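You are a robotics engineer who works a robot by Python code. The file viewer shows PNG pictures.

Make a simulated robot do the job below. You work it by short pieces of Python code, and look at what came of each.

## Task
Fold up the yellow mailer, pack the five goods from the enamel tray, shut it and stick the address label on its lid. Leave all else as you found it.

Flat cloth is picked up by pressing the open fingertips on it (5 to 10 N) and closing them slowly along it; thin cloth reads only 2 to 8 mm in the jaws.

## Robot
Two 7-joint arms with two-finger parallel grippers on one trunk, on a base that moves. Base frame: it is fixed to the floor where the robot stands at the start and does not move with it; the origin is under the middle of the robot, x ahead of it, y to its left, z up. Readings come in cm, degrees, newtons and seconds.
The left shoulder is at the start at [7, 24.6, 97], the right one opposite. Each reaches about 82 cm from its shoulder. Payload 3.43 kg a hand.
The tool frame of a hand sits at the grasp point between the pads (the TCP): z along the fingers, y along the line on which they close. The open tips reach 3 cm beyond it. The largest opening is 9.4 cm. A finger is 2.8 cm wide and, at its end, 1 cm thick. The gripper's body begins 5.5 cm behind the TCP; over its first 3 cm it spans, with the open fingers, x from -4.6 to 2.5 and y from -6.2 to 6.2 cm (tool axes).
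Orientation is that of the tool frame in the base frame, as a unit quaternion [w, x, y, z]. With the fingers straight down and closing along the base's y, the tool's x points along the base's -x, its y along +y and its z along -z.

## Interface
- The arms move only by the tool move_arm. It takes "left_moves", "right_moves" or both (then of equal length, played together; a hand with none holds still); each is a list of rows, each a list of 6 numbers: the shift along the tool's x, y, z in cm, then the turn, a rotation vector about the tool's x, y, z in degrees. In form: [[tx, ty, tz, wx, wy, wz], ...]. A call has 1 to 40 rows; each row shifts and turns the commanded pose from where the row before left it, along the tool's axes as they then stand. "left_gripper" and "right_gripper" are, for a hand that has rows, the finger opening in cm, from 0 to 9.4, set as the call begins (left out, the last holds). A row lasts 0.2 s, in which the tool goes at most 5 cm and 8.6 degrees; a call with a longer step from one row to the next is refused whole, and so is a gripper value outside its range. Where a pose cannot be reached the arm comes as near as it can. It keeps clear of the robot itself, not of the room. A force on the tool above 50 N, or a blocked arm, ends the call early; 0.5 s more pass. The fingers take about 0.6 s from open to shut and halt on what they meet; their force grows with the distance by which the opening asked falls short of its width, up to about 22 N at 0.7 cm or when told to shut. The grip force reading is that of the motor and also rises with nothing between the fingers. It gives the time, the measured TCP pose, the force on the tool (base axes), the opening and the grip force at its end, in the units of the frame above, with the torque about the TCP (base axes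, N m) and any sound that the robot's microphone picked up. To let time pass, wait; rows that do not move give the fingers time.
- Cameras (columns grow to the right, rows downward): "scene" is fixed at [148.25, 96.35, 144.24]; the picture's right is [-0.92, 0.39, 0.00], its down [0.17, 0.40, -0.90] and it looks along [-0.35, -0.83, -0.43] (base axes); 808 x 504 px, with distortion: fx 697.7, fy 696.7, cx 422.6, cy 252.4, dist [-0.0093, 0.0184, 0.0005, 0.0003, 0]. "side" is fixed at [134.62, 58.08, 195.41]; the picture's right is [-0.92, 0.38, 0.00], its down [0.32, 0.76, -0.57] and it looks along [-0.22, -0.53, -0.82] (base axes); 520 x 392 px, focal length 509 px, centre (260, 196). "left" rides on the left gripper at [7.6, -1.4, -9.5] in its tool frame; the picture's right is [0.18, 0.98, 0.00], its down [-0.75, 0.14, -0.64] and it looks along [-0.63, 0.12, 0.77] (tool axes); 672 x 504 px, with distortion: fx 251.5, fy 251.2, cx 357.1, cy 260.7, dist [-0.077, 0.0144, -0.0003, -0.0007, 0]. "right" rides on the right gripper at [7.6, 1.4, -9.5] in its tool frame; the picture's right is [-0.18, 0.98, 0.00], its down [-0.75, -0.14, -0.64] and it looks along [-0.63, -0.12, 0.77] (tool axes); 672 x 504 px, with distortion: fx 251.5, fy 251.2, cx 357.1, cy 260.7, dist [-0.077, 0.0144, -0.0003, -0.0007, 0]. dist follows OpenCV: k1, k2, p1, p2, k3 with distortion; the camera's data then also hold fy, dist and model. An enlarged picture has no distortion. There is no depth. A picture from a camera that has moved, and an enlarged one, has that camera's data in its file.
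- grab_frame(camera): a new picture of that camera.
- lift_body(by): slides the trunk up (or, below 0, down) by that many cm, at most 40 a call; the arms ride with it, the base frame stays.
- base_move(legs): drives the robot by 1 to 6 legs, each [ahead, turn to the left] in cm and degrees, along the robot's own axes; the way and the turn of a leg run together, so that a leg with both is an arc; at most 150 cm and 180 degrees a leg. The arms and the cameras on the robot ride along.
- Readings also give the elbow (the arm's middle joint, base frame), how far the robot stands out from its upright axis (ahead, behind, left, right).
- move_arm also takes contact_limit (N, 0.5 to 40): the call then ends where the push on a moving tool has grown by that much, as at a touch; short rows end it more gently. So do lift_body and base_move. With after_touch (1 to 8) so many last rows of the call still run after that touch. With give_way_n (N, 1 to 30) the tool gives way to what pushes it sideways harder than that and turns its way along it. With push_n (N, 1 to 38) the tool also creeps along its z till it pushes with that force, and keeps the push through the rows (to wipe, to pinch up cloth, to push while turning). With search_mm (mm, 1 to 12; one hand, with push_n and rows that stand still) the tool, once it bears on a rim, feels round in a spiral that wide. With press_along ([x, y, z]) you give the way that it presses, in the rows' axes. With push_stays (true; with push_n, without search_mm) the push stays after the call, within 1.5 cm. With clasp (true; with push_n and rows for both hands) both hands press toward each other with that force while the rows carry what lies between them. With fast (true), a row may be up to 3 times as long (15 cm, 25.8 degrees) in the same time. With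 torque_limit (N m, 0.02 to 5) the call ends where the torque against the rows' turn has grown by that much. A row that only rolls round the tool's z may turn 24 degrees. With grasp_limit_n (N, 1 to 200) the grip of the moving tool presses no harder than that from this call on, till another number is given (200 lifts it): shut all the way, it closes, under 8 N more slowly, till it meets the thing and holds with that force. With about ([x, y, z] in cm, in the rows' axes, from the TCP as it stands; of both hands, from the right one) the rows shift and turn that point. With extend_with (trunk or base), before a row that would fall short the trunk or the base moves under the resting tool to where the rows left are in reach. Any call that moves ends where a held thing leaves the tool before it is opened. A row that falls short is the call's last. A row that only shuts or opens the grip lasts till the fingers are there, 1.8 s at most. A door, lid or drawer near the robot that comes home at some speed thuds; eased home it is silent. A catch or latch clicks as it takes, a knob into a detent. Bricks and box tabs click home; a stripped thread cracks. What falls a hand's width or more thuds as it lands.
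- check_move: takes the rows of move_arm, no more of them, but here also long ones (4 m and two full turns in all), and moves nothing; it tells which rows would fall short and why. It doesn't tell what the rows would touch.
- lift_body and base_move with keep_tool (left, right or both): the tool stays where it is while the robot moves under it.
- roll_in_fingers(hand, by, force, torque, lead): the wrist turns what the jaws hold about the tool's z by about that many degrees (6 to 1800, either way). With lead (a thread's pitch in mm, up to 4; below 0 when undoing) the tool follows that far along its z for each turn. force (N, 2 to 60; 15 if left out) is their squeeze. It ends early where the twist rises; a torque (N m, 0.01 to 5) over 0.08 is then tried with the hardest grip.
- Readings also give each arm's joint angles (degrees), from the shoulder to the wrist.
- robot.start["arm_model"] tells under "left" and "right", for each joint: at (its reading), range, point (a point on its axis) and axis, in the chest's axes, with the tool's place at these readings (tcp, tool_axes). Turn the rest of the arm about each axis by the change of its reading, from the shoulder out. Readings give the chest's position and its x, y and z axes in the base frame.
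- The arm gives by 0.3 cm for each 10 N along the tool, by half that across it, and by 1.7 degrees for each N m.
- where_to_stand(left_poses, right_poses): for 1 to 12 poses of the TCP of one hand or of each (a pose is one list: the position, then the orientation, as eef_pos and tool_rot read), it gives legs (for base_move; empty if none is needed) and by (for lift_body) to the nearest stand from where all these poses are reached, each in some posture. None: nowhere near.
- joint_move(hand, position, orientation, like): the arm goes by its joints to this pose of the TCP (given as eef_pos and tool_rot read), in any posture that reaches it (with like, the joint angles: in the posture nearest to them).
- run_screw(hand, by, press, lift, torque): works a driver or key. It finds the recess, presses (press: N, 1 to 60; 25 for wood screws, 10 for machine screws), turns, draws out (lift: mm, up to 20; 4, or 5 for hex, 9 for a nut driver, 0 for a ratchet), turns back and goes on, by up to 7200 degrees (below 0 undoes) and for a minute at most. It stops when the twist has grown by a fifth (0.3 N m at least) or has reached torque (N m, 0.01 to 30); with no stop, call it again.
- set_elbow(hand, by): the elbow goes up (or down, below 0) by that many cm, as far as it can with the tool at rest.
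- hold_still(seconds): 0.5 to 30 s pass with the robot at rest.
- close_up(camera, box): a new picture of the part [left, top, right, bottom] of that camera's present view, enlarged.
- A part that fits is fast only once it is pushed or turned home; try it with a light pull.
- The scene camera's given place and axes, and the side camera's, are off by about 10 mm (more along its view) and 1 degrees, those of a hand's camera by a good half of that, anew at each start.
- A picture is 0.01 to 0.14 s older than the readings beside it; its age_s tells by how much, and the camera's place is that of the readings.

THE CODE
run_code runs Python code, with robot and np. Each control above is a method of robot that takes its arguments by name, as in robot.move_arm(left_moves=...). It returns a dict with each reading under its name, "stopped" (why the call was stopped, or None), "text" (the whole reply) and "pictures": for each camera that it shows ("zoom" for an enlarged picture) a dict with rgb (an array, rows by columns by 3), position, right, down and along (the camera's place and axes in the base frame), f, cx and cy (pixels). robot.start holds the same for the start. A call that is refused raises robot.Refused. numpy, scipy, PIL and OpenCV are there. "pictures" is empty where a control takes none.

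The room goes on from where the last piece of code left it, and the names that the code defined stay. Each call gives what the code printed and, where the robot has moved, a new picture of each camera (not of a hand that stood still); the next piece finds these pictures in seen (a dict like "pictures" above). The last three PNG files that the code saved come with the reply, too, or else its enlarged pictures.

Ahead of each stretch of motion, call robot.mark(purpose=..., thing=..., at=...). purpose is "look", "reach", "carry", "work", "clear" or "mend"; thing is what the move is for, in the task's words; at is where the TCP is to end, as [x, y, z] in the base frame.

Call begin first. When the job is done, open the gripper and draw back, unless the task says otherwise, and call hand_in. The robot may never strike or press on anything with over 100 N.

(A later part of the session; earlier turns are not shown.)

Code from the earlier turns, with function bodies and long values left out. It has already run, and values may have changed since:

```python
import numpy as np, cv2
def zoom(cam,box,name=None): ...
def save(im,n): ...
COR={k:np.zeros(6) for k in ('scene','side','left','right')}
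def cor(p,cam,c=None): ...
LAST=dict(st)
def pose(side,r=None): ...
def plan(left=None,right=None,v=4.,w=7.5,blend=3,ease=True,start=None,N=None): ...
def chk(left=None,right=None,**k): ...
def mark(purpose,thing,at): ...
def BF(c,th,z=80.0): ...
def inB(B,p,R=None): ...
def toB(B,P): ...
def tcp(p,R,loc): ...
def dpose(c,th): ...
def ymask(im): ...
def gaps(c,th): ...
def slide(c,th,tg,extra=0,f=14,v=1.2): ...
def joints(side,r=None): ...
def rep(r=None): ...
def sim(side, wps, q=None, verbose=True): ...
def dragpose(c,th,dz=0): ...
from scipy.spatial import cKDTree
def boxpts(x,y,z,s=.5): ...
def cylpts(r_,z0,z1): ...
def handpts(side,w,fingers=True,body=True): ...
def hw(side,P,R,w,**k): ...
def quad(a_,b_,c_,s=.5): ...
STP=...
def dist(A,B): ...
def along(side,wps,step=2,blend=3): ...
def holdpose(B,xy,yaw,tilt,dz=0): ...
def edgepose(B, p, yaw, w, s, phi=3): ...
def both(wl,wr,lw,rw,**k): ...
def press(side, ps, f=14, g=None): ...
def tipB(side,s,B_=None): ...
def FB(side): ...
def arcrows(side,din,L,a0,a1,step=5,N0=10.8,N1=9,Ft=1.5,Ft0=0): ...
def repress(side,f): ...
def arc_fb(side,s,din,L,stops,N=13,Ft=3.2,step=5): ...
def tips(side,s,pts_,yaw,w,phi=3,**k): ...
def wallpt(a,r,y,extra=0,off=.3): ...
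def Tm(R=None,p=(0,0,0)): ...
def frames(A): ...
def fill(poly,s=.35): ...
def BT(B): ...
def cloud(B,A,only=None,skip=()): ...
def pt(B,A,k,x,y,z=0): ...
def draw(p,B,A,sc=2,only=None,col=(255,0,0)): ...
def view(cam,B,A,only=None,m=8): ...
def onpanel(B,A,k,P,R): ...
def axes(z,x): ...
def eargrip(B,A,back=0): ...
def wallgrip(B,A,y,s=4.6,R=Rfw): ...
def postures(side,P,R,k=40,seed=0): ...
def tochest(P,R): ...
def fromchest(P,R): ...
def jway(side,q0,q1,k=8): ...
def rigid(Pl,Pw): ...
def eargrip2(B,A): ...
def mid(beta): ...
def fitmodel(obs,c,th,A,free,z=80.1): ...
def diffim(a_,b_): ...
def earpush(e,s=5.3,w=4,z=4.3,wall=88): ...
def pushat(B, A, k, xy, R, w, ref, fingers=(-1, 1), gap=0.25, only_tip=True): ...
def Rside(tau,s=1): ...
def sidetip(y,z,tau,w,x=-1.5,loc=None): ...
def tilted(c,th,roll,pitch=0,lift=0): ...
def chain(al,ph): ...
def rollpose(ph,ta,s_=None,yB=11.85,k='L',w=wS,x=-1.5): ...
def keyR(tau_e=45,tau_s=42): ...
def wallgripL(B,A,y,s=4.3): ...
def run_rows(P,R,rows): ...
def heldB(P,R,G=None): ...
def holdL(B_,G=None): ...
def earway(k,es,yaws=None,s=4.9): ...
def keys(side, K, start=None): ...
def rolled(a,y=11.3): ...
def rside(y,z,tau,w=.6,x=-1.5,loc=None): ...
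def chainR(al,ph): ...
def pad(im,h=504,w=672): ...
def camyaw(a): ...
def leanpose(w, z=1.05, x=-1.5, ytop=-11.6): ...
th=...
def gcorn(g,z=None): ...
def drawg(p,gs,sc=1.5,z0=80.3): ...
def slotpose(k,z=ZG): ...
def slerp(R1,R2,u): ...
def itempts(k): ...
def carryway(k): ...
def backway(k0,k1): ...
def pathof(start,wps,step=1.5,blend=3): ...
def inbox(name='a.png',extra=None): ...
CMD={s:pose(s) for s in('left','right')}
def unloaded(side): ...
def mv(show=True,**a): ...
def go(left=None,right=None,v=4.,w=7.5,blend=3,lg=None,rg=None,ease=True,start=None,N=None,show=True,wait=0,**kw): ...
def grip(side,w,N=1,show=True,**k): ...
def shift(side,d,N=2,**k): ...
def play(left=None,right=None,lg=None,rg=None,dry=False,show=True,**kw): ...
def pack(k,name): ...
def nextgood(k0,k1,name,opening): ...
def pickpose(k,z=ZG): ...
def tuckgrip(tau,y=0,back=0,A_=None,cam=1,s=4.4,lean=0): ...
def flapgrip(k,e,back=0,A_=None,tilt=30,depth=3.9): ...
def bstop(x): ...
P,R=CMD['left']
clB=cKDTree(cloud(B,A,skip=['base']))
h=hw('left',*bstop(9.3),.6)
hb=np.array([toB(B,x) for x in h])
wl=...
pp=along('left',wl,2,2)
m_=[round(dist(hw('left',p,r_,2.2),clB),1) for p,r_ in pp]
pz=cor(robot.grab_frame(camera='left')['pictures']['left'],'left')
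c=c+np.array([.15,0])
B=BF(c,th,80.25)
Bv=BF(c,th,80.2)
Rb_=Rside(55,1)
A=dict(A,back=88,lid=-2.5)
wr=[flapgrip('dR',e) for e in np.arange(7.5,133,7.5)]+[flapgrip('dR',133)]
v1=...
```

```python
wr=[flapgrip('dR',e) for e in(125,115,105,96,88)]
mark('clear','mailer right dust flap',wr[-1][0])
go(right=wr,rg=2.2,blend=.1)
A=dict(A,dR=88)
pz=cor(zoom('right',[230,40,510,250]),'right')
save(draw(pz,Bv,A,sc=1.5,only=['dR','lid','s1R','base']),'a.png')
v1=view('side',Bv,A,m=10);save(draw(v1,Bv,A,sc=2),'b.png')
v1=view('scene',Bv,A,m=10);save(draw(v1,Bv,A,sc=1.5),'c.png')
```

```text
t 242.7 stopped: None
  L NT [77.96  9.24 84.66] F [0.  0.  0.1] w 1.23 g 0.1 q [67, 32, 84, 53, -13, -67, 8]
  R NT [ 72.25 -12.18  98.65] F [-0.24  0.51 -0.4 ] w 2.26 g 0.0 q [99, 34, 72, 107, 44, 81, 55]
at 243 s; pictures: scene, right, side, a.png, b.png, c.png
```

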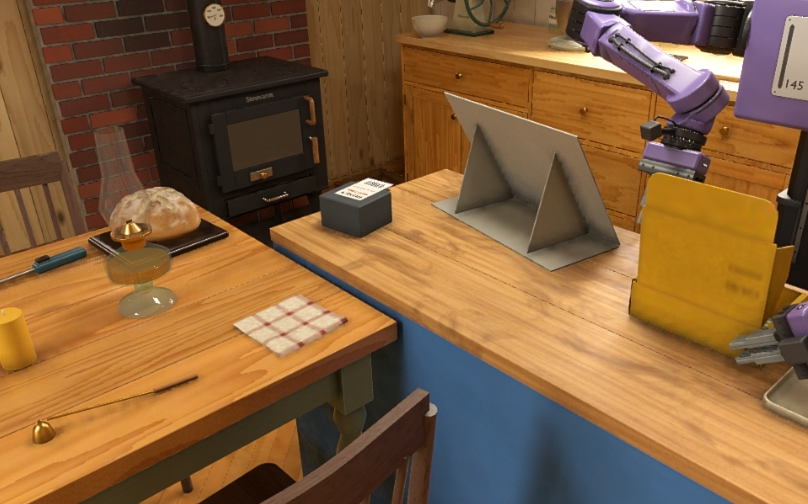

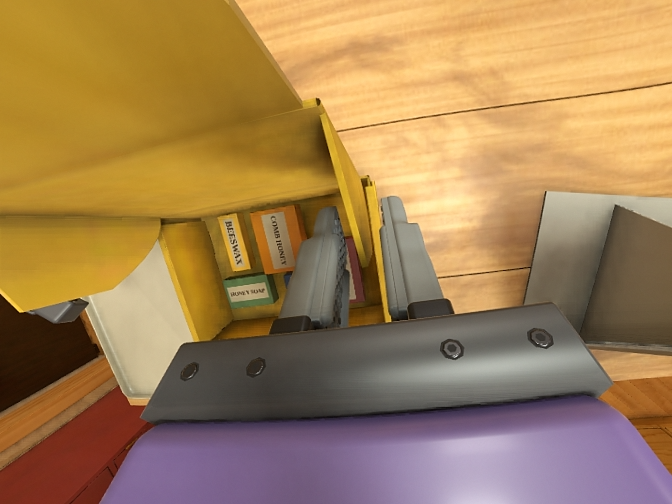

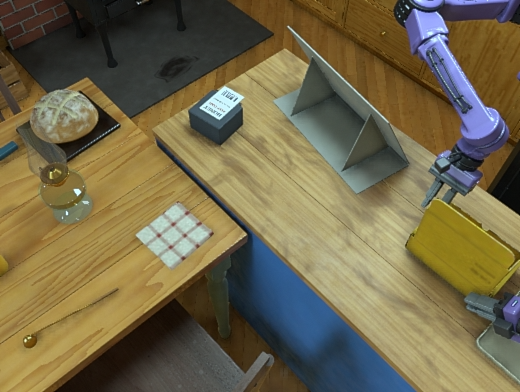

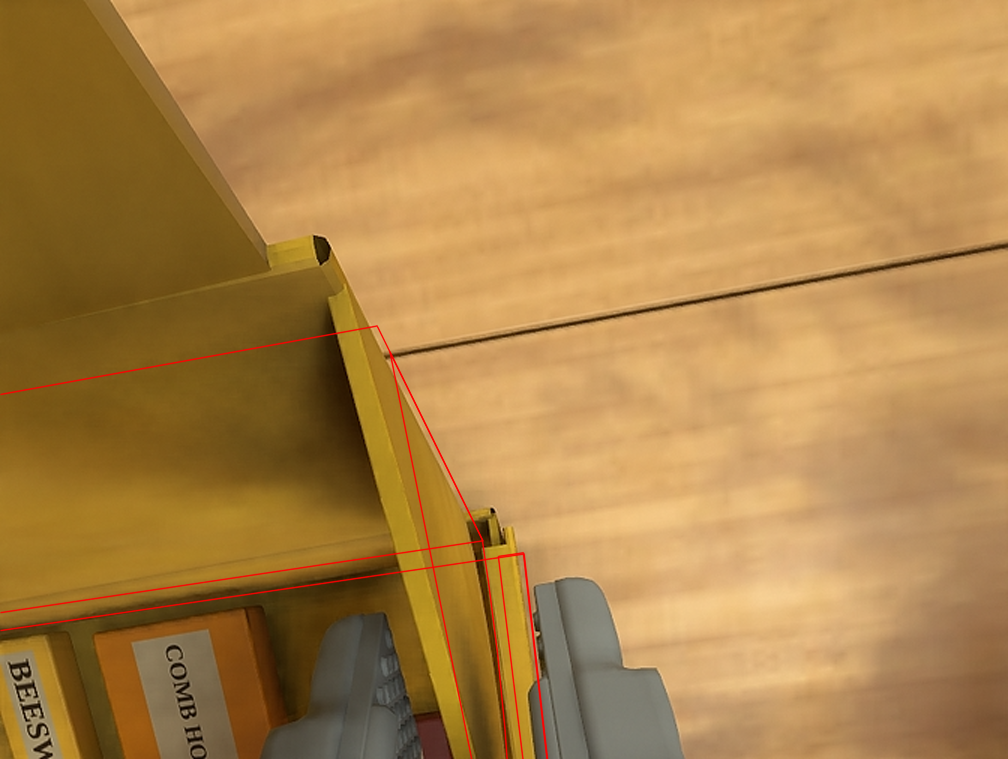

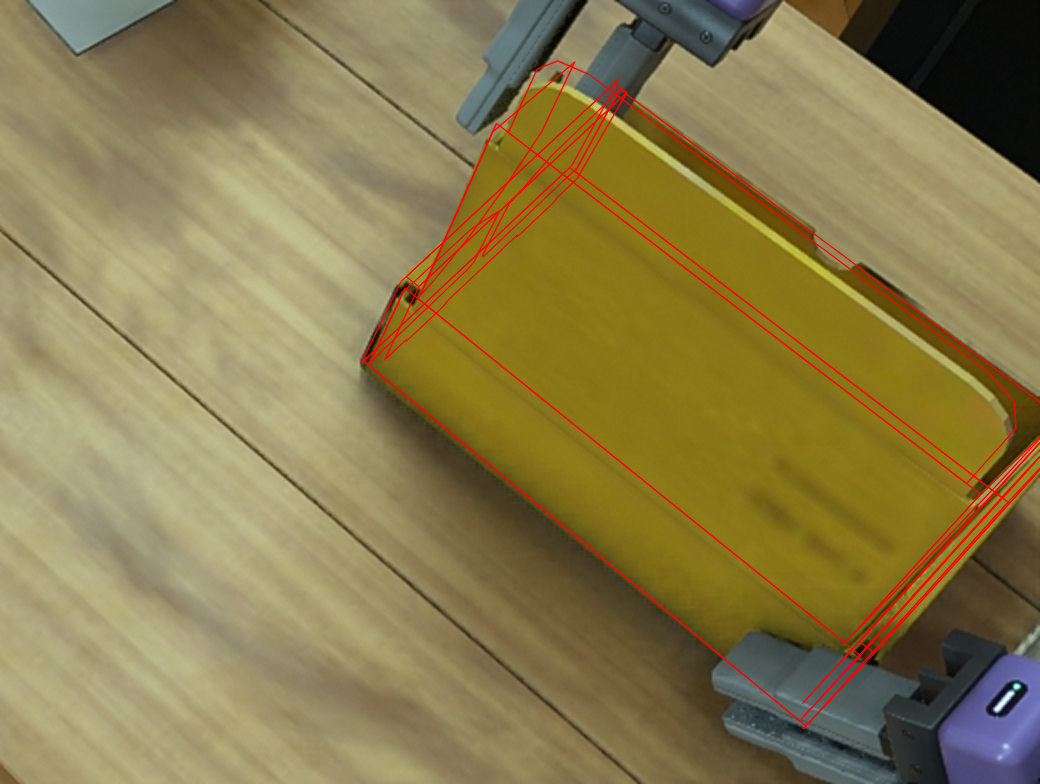

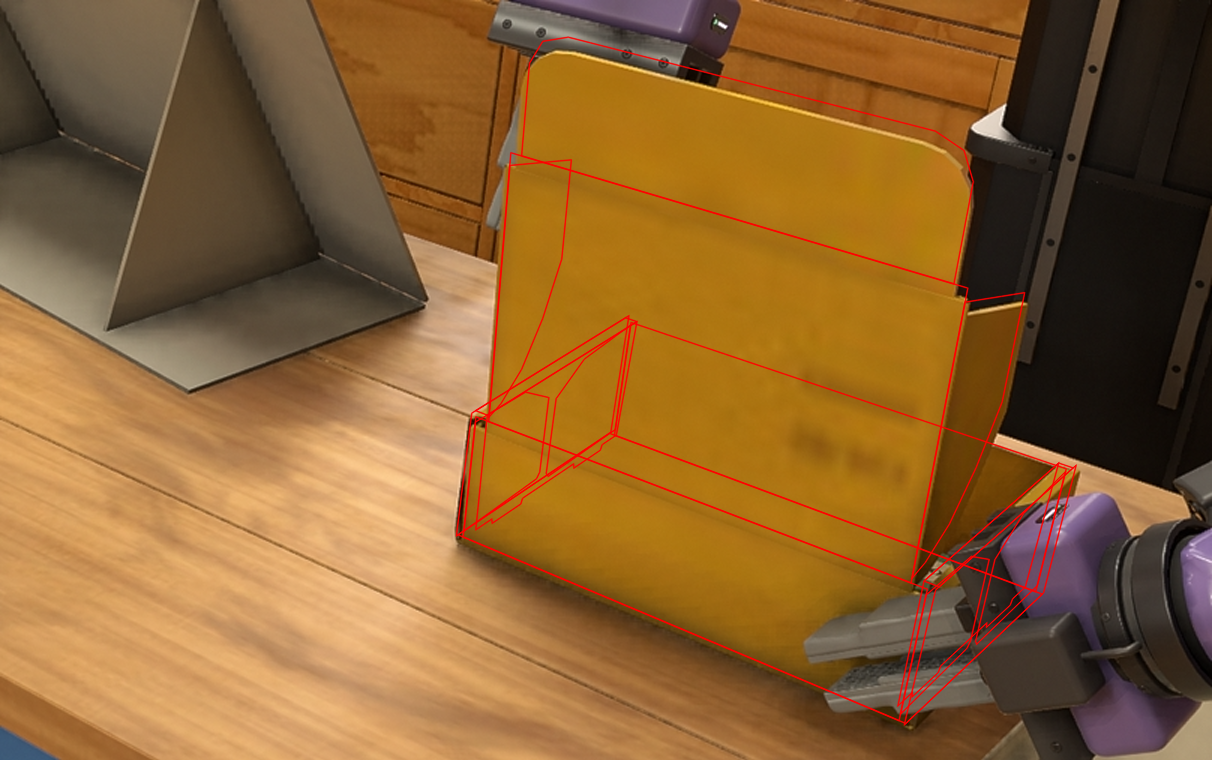

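```python
pA=cor(zoom('right',[280,80,440,330]),'right');pB=cor(zoom('right',[0,150,240,340]),'right')
print(pA['rgb'].shape,pB['rgb'].shape)
save(cv2.resize(pA['rgb'],None,fx=2,fy=2,interpolation=cv2.INTER_CUBIC),'a.png');save(cv2.resize(pB['rgb'],None,fx=2,fy=2,interpolation=cv2.INTER_CUBIC),'b.png')
print(COR)
```

```text
(506, 672, 3) (506, 672, 3)
{'scene': array([-0.26, -0.46,  0.2 , -0.78, -0.31,  1.39]), 'side': array([ 0.27, -0.47,  0.21, -0.74, -0.12, -0.05]), 'left': array([-0.03, -0.03,  1.4 , -0.05,  0.26, -0.96]), 'right': array([-0.39,  0.02,  0.9 ,  0.61, -0.3 , -0.06])}
at 243 s; pictures: a.png, b.png
```

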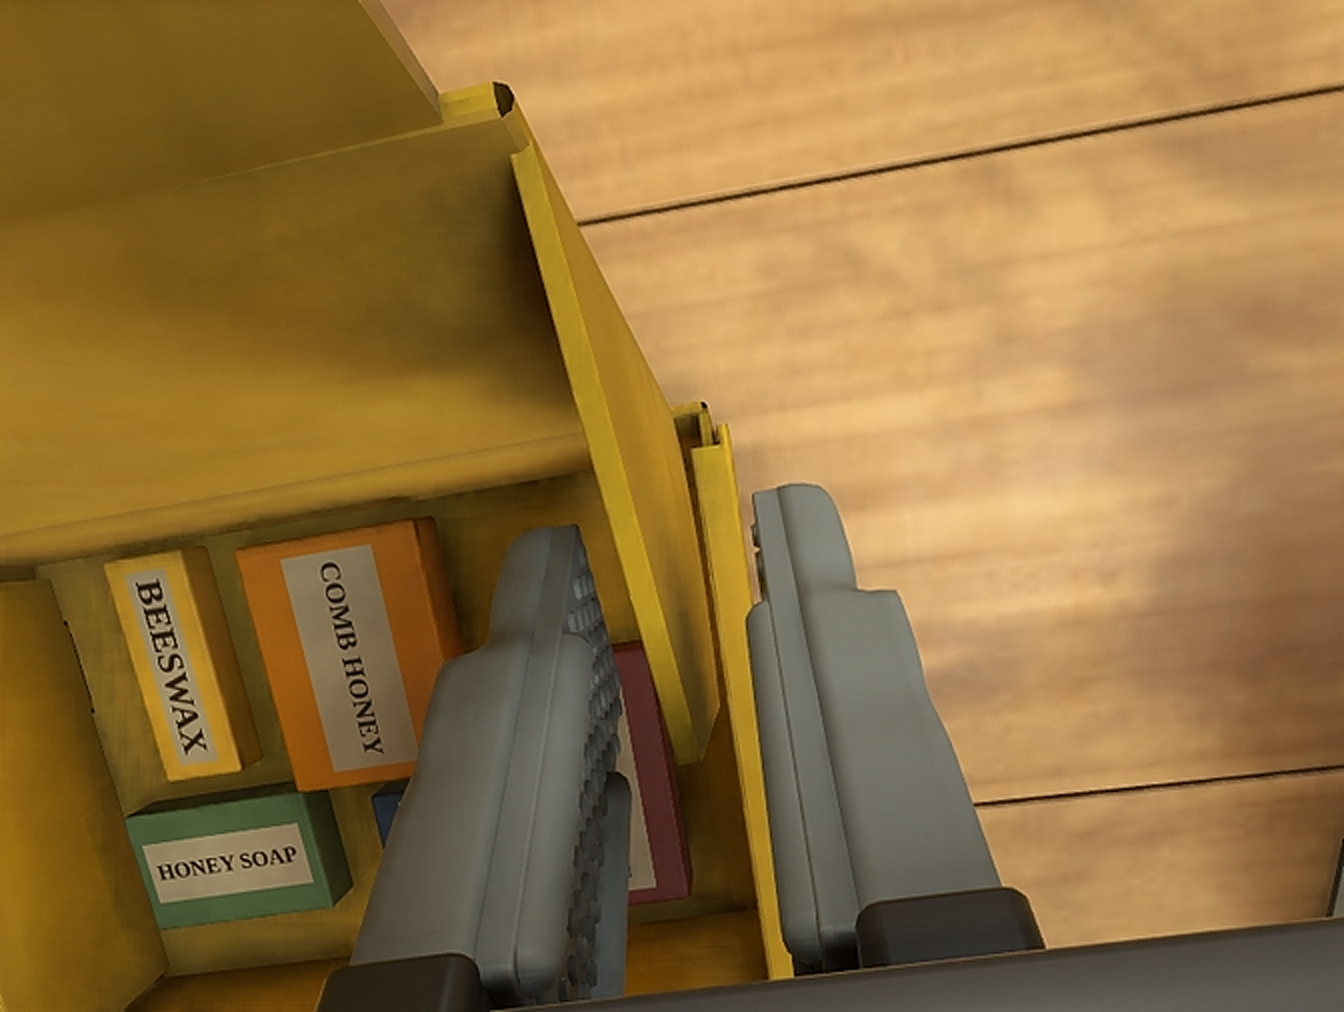

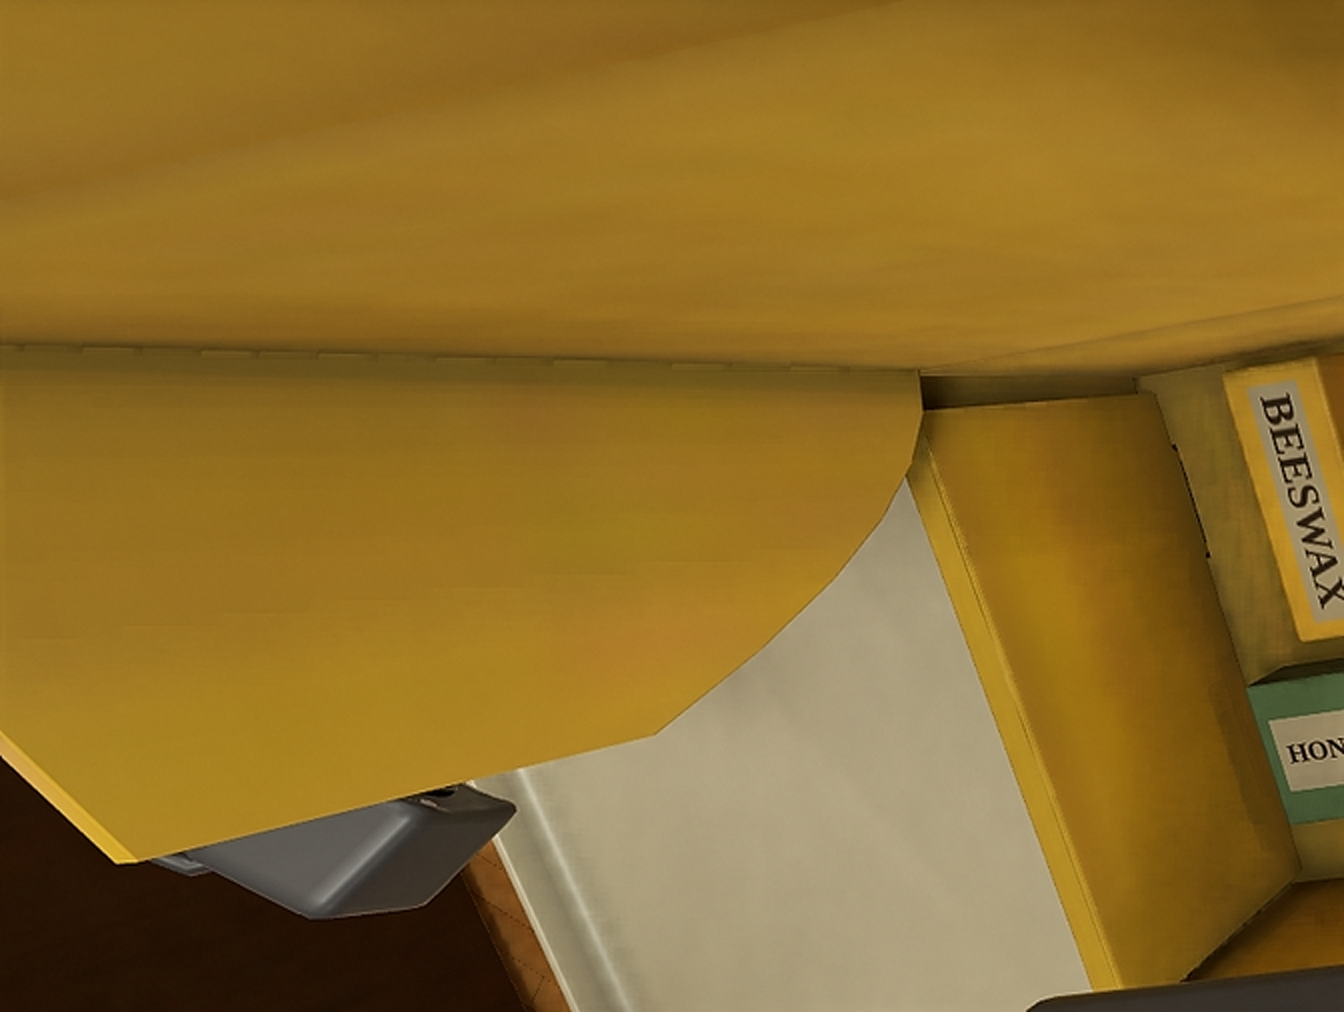

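```python
h2=lambda u:(u+.5)/2-.5
obs=[(pA,h2(504),h2(100),'lid',(14.55,-10.3)),(pA,h2(521),h2(152),'dR',(13.9,-.1)),(pA,h2(690),h2(763),'dR',(11.8,-6)),(pA,h2(704),h2(406),'back',(7,-11)),(pA,h2(724),h2(425),'sR',(7.55,-7.05)),
     (pB,h2(125),h2(863),'dL',(11.8,6)),(pB,h2(655),h2(735),'dL',(6.4,6,.11)),(pB,h2(918),h2(370),'dL',(.25,0,.11)),(pB,h2(1152),h2(393),'base',(6.88,10.3,.1)),(pB,h2(1298),h2(866),'base',(-6.88,10.3,.1))]
c2,th2,A2=fitmodel(obs,c,th,A,['back','lid','dR','dL'],z=80.15)
print(c,th)
v1=view('side',Bv,A,m=10);save(draw(v1,BF(c2,th2,80.15),A2,sc=2),'b.png')
save(draw(pA,BF(c2,th2,80.15),A2,sc=2,only=['dR','lid','s1R','base']),'a.png')
```

```text
fit [68.86 -1.31  0.64] {'back': 85.8, 'lid': -1.0, 'dR': 86.2, 'dL': 96.8} res [0.08 0.08 0.29 0.1  0.1  0.18 0.37 0.54 0.17 0.2 ]
[68.71 -1.56] -0.2573299994403726
at 243 s; pictures: b.png, a.png
```

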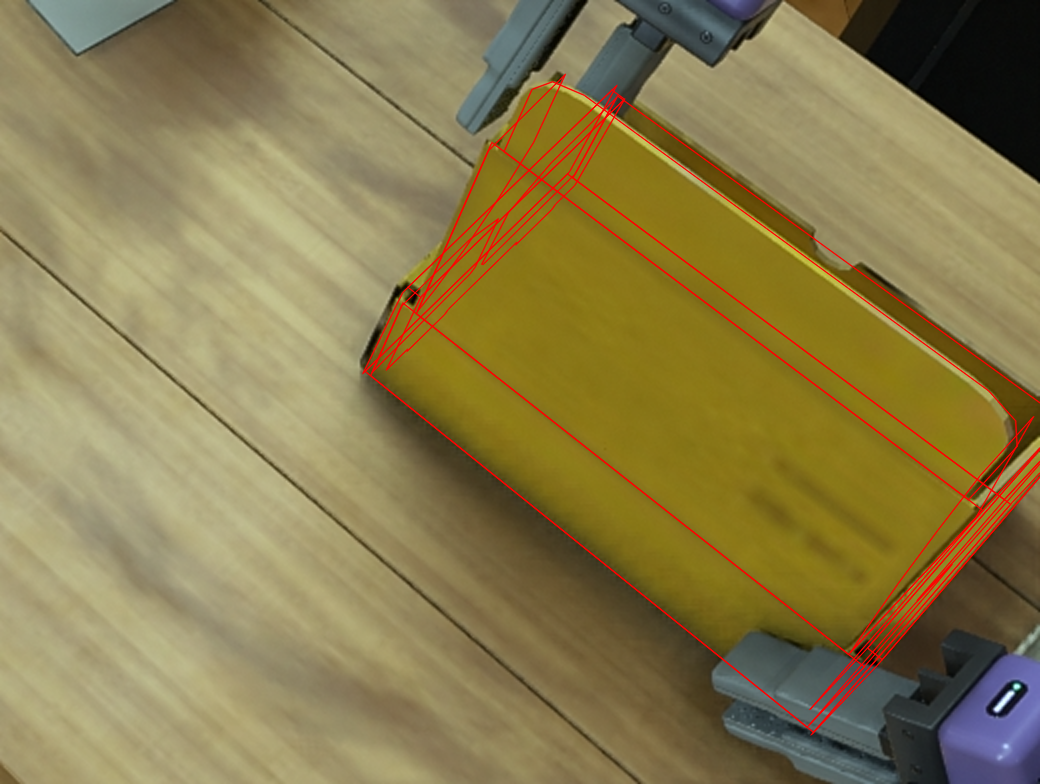

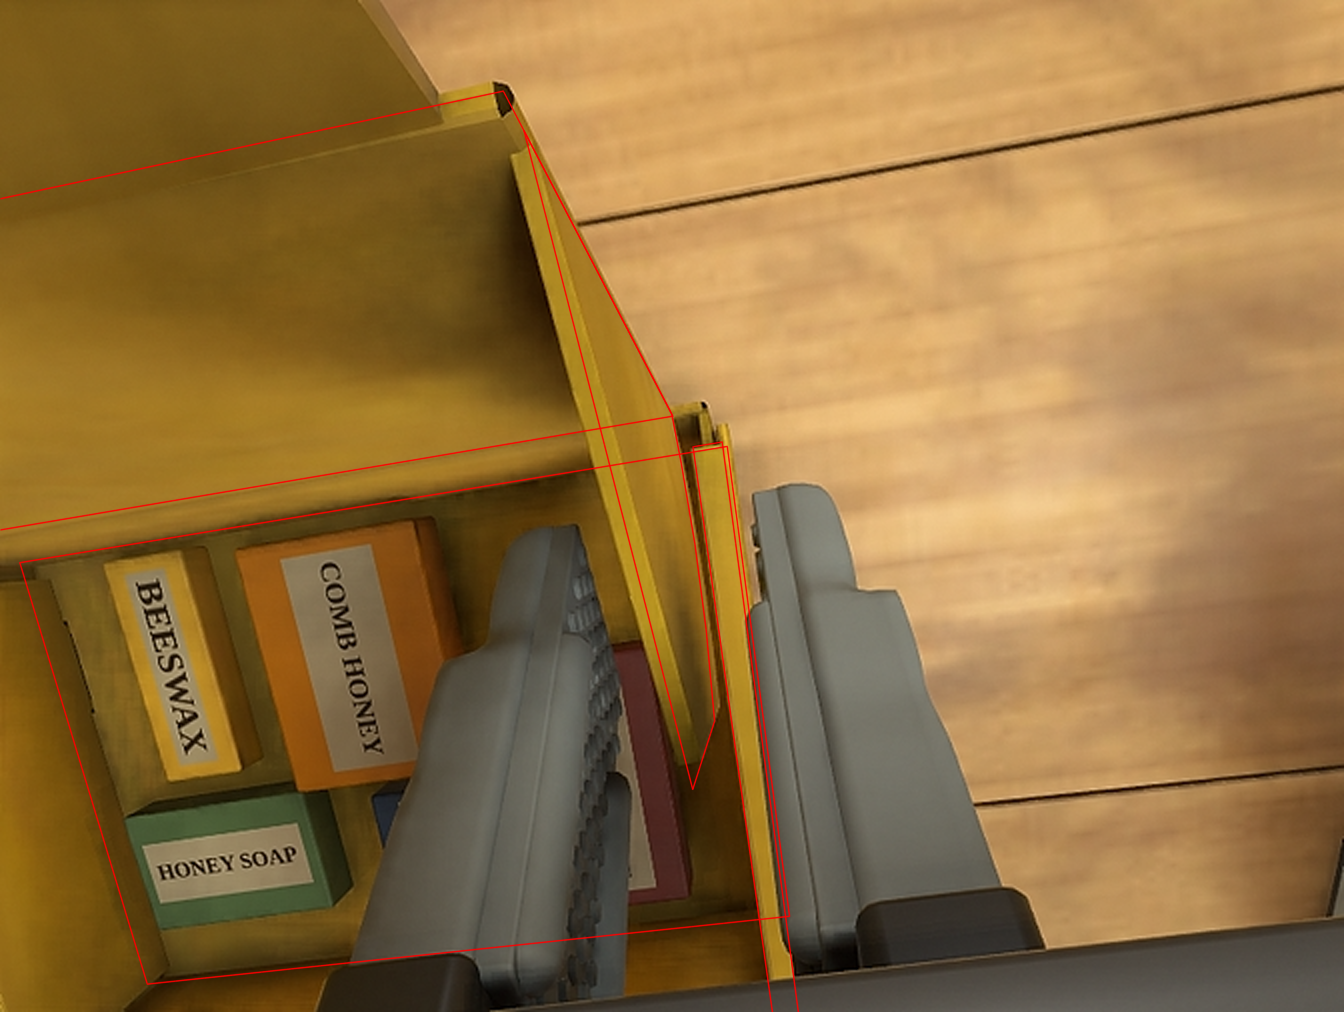

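```python
c=np.array([68.78,-1.42]);th=.2;B=BF(c,th,80.25);Bv=BF(c,th,80.15);A=dict(A,back=85.8,lid=-1,dR=86,dL=88)
def tuckgrip(tau,y=-1,back=0,A_=None,cam=1,s=4.6,lean=20):
    A_=dict(A if A_ is None else A_,tuck=tau);l_=np.radians(lean);z=np.array([-np.cos(l_),np.sin(l_),0])
    return onpanel(B,A_,'tuck',np.array([s,y,0])-z*back,axes(z,[0,cam,0]))
P,R=CMD['right'];pre=tuckgrip(0,back=6.3)
wr=[(P-R[:,2]*5.5,R),(inB(B,[2,-9.5,29]),slerp(R,pre[1],.4)),(pre[0]+B[1]@[-2.5,-1,.8],slerp(R,pre[1],.9)),pre,tuckgrip(0,back=4),tuckgrip(0)]
clB=cKDTree(cloud(B,A,skip=['base']));pp=along('right',wr,2,1.5)
print([round(dist(hw('right',p,r_,2.4),clB),1) for p,r_ in pp])
wt=[tuckgrip(t_) for t_ in(20,40,60,80,105)]
_=sim('right',wr+wt)
print([round(dist(hw('right',p,r_,.7),cloud(B,A,skip=['tuck'])),1) for p,r_ in wt])
print(robot.check_move(**plan(right=wr+wt,v=8,w=15,blend=1))['text'])
```

```text
[1.1, 1.1, 2.0, 2.6, 3.3, 4.0, 4.8, 4.6, 4.4, 3.7, 3.1, 2.4, 2.0, 1.8, 1.7, 1.5, 1.3, 1.1, 1.1, 1.1, 1.1]
  sim r [105, 37, 74, 114, 48, 86, 53] err 0.0 elbow [ 50. -43. 127.] wrist [ 62. -12. 121.]
  sim r [107, 40, 80, 107, 70, 80, 8] err 0.0 elbow [ 49. -45. 128.] wrist [ 65. -16. 127.]
  sim r [105, 21, 83, 70, 90, 94, -61] err 0.0 elbow [ 53. -35. 128.] wrist [ 77. -12. 131.]
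  sim r [104, 12, 81, 54, 92, 101, -79] err 0.0 elbow [ 54. -31. 127.] wrist [ 81. -11. 130.]
  sim r [102, 11, 81, 55, 92, 98, -77] err 0.0 elbow [ 54. -31. 126.] wrist [ 80. -10. 128.]
  sim r [98, 10, 81, 56, 91, 93, -75] err 0.0 elbow [ 54. -30. 125.] wrist [ 80.  -9. 124.]
  sim r [100, 22, 80, 83, 78, 72, -52] err 0.0 elbow [ 53. -36. 126.] wrist [ 72.  -9. 123.]
  sim r [102, 28, 75, 102, 52, 59, -27] err 0.0 elbow [ 52. -39. 126.] wrist [ 65.  -9. 120.]
  sim r [100, 30, 69, 113, 14, 62, -5] err 0.0 elbow [ 52. -40. 125.] wrist [ 60.  -9. 115.]
  sim r [94, 28, 63, 115, -24, 75, 5] err 0.0 elbow [ 52. -39. 122.] wrist [ 56.  -9. 108.]
  sim r [86, 21, 54, 105, -63, 94, 6] err 0.0 elbow [ 53. -36. 117.] wrist [56. -9. 98.]
[1.4, 1.4, 1.4, 1.4, 1.0]
every row is in reach
at 243 s; pictures: scene, side
```

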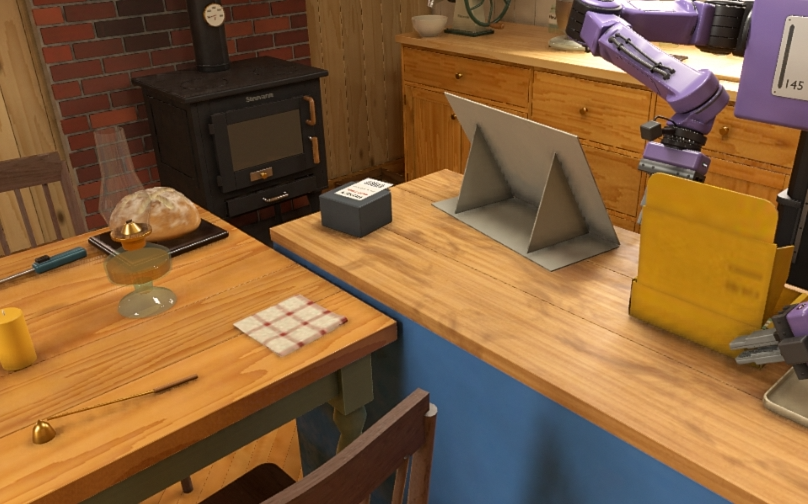

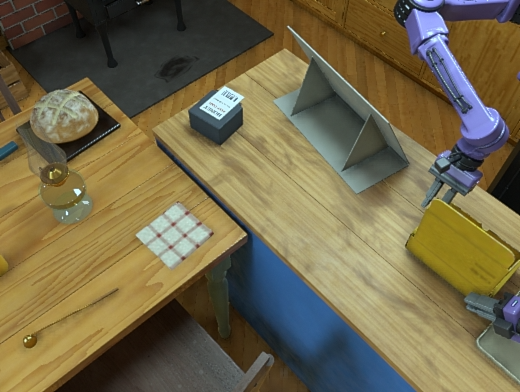

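```python
mark('reach','mailer tuck flap',wr[-1][0])
go(right=wr[:-1]+[tuckgrip(0,back=1.5)],rg=3.0,blend=1.5)
pr=cor(robot.grab_frame(camera='right')['pictures']['right'],'right')
save(draw(pr,Bv,A,sc=2,only=['dR','dL','lid','tuck','s1R','s1L','base']),'c.png')
v1=view('side',Bv,A,m=20);save(draw(v1,Bv,A,sc=2),'b.png')
```

```text
t 246.4 stopped: None
  L NT [77.97  9.26 84.66] F [ 0.22 -1.14 -0.2 ] w 1.23 g 0.0 q [67, 32, 84, 53, -13, -67, 8]
  R NT [ 78.43  -2.92 107.84] F [-0.24  0.51  0.2 ] w 3.04 g 0.0 q [100, 11, 80, 56, 92, 94, -75]
at 246 s; pictures: scene, right, side, c.png, b.png
```

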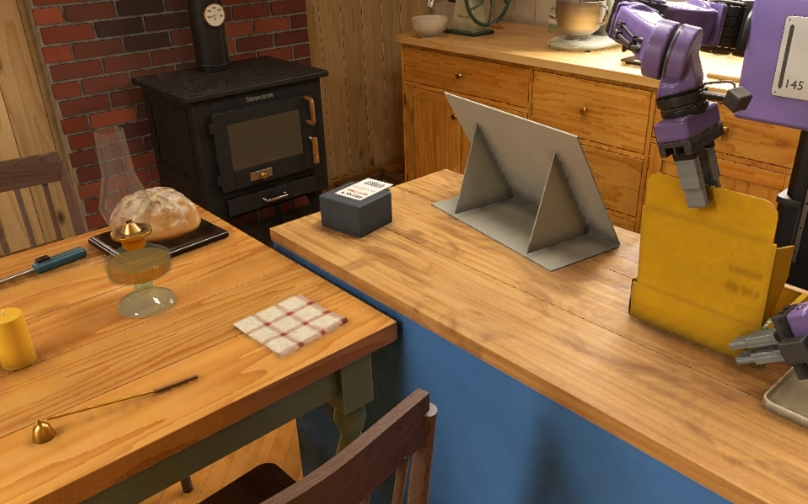

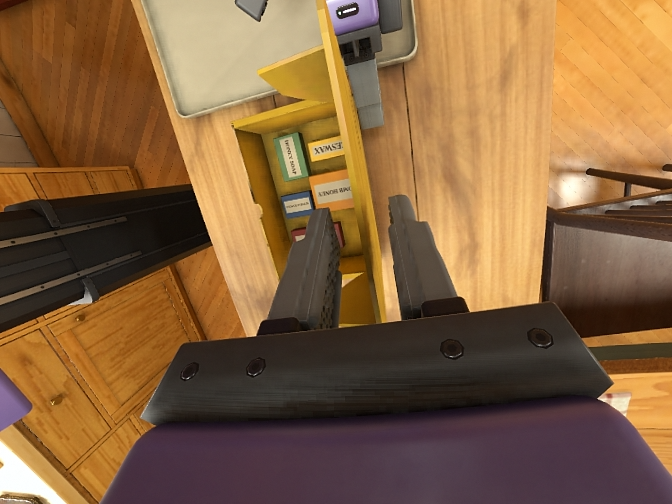

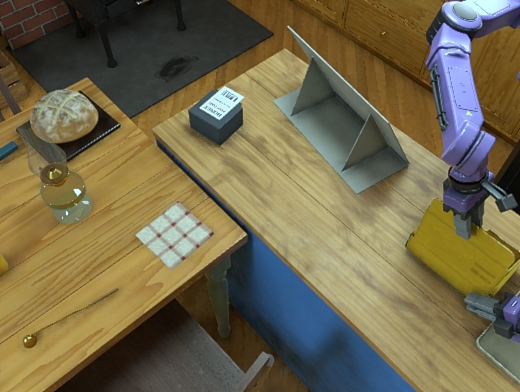

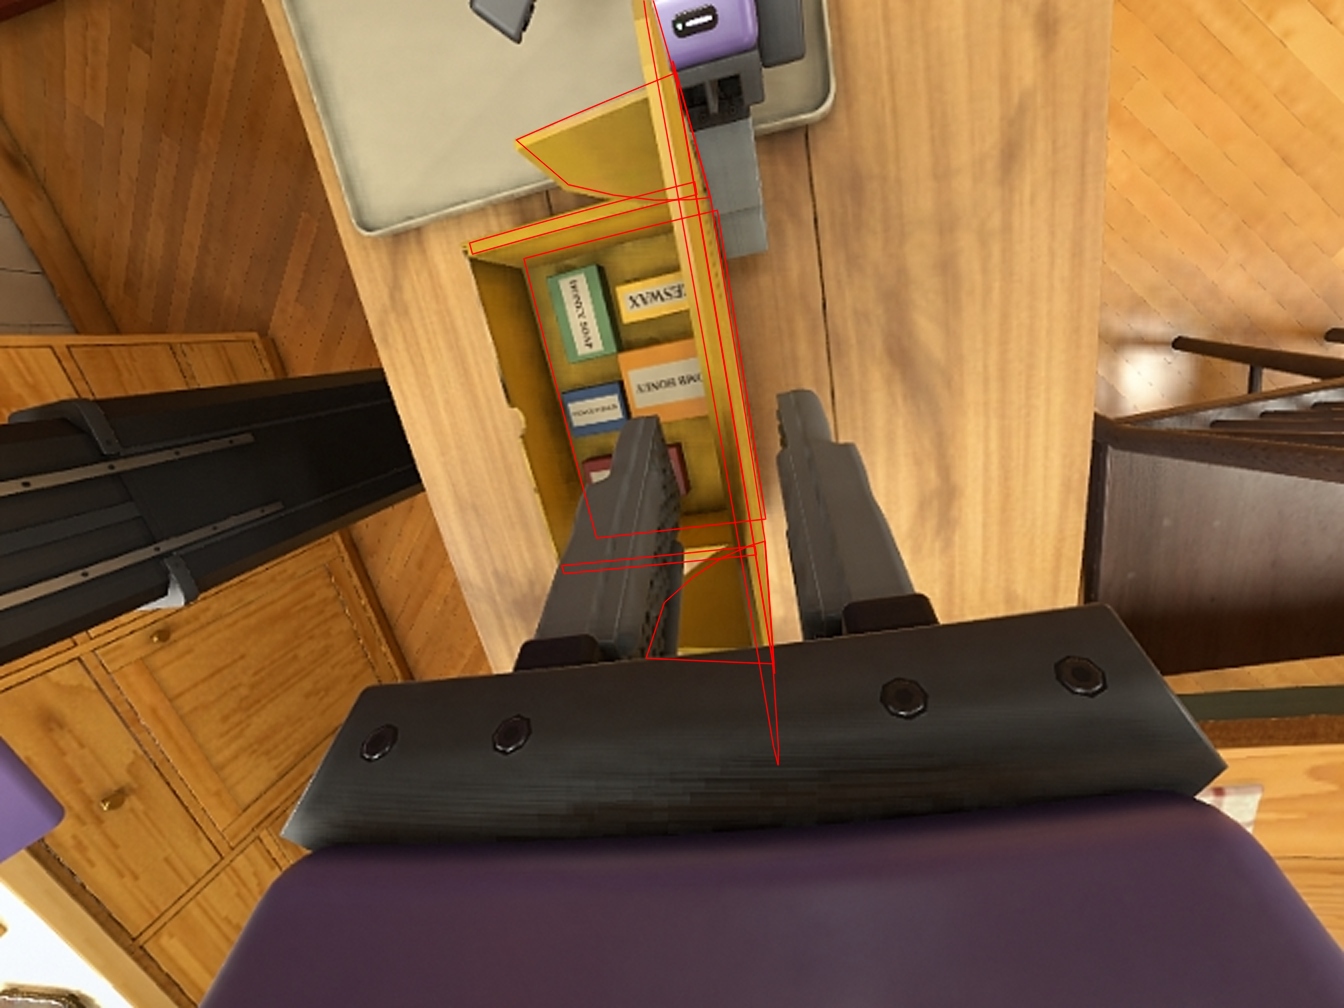

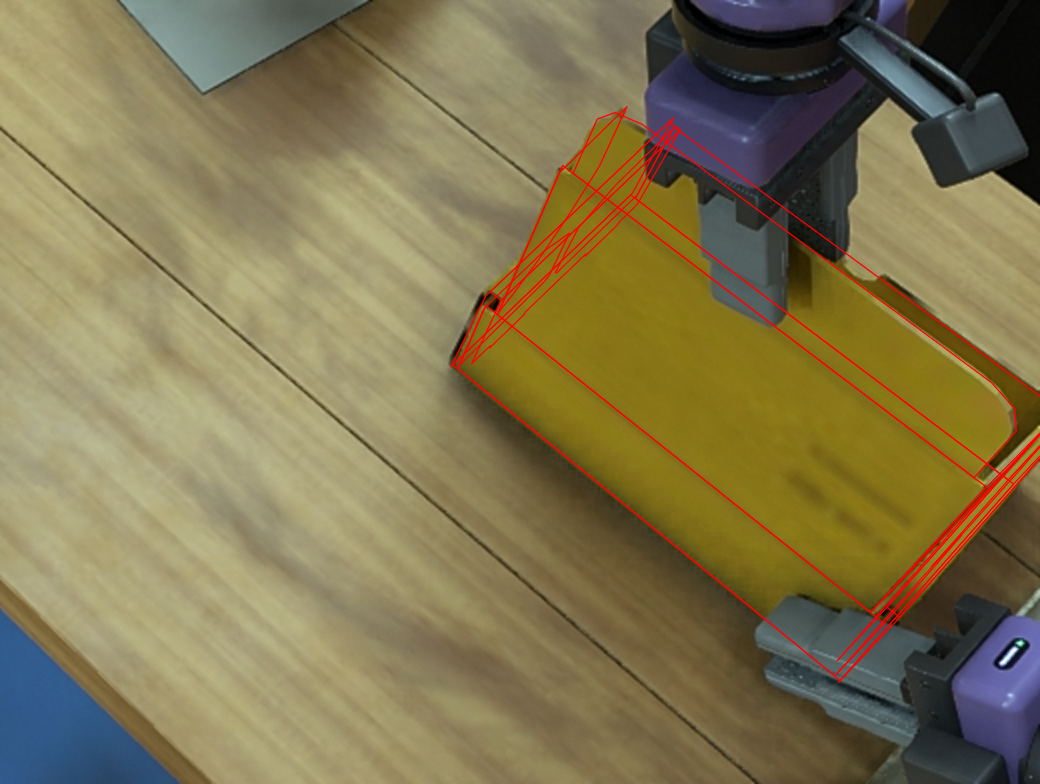

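```python
B=BF(c,th,80.17)
go(right=[tuckgrip(0)],N=2,rg=2.0,show=False)
grip('right',0)
wt=[tuckgrip(t_) for t_ in np.arange(7.5,106,7.5)]
mark('work','mailer tuck flap',wt[-1][0])
go(right=wt,blend=.1)
print(LAST['right_wrist_torque'],FB('right'),FB('left'))
A_=dict(A,tuck=105)
pr=cor(robot.grab_frame(camera='right')['pictures']['right'],'right')
save(draw(pr,Bv,A_,sc=2,only=['dR','dL','lid','tuck','s1R','s1L','base']),'c.png')
v1=view('side',Bv,A,m=20);save(draw(v1,Bv,A_,sc=2),'b.png')
v1=view('scene',Bv,A,m=10);save(draw(v1,Bv,A_,sc=1.5),'a.png')
```

```text
t 247.9 stopped: None
  L NT [77.97  9.25 84.66] F [-0.64 -0.3  -0.6 ] w 1.23 g 0.1 q [67, 32, 84, 53, -13, -67, 8]
  R NT [ 78.51  -2.33 106.17] F [-0.26 -0.44  0.9 ] w 0.67 g 22.2 q [98, 10, 80, 56, 92, 93, -75]
  ! left_mean force: [-0.08, 0.05, 0.01]
  ! right_mean force: [-0.3, -0.15, 0.42]
t 251.4 stopped: None
  L NT [78.01  9.27 84.64] F [ 1.74  1.28 -0.8 ] w 1.21 g 0.0 q [67, 32, 84, 53, -13, -67, 8]
  R NT [ 73.47  -2.37 100.71] F [-1.61 -0.91 -0.3 ] w 0.71 g 21.7 q [87, 20, 54, 105, -63, 94, 7]
[-0.06, 0.24, 0.26] [-1.61 -0.9  -0.3 ] [ 1.75  1.27 -0.8 ]
at 251 s; pictures: scene, right, side, c.png, b.png, a.png
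```

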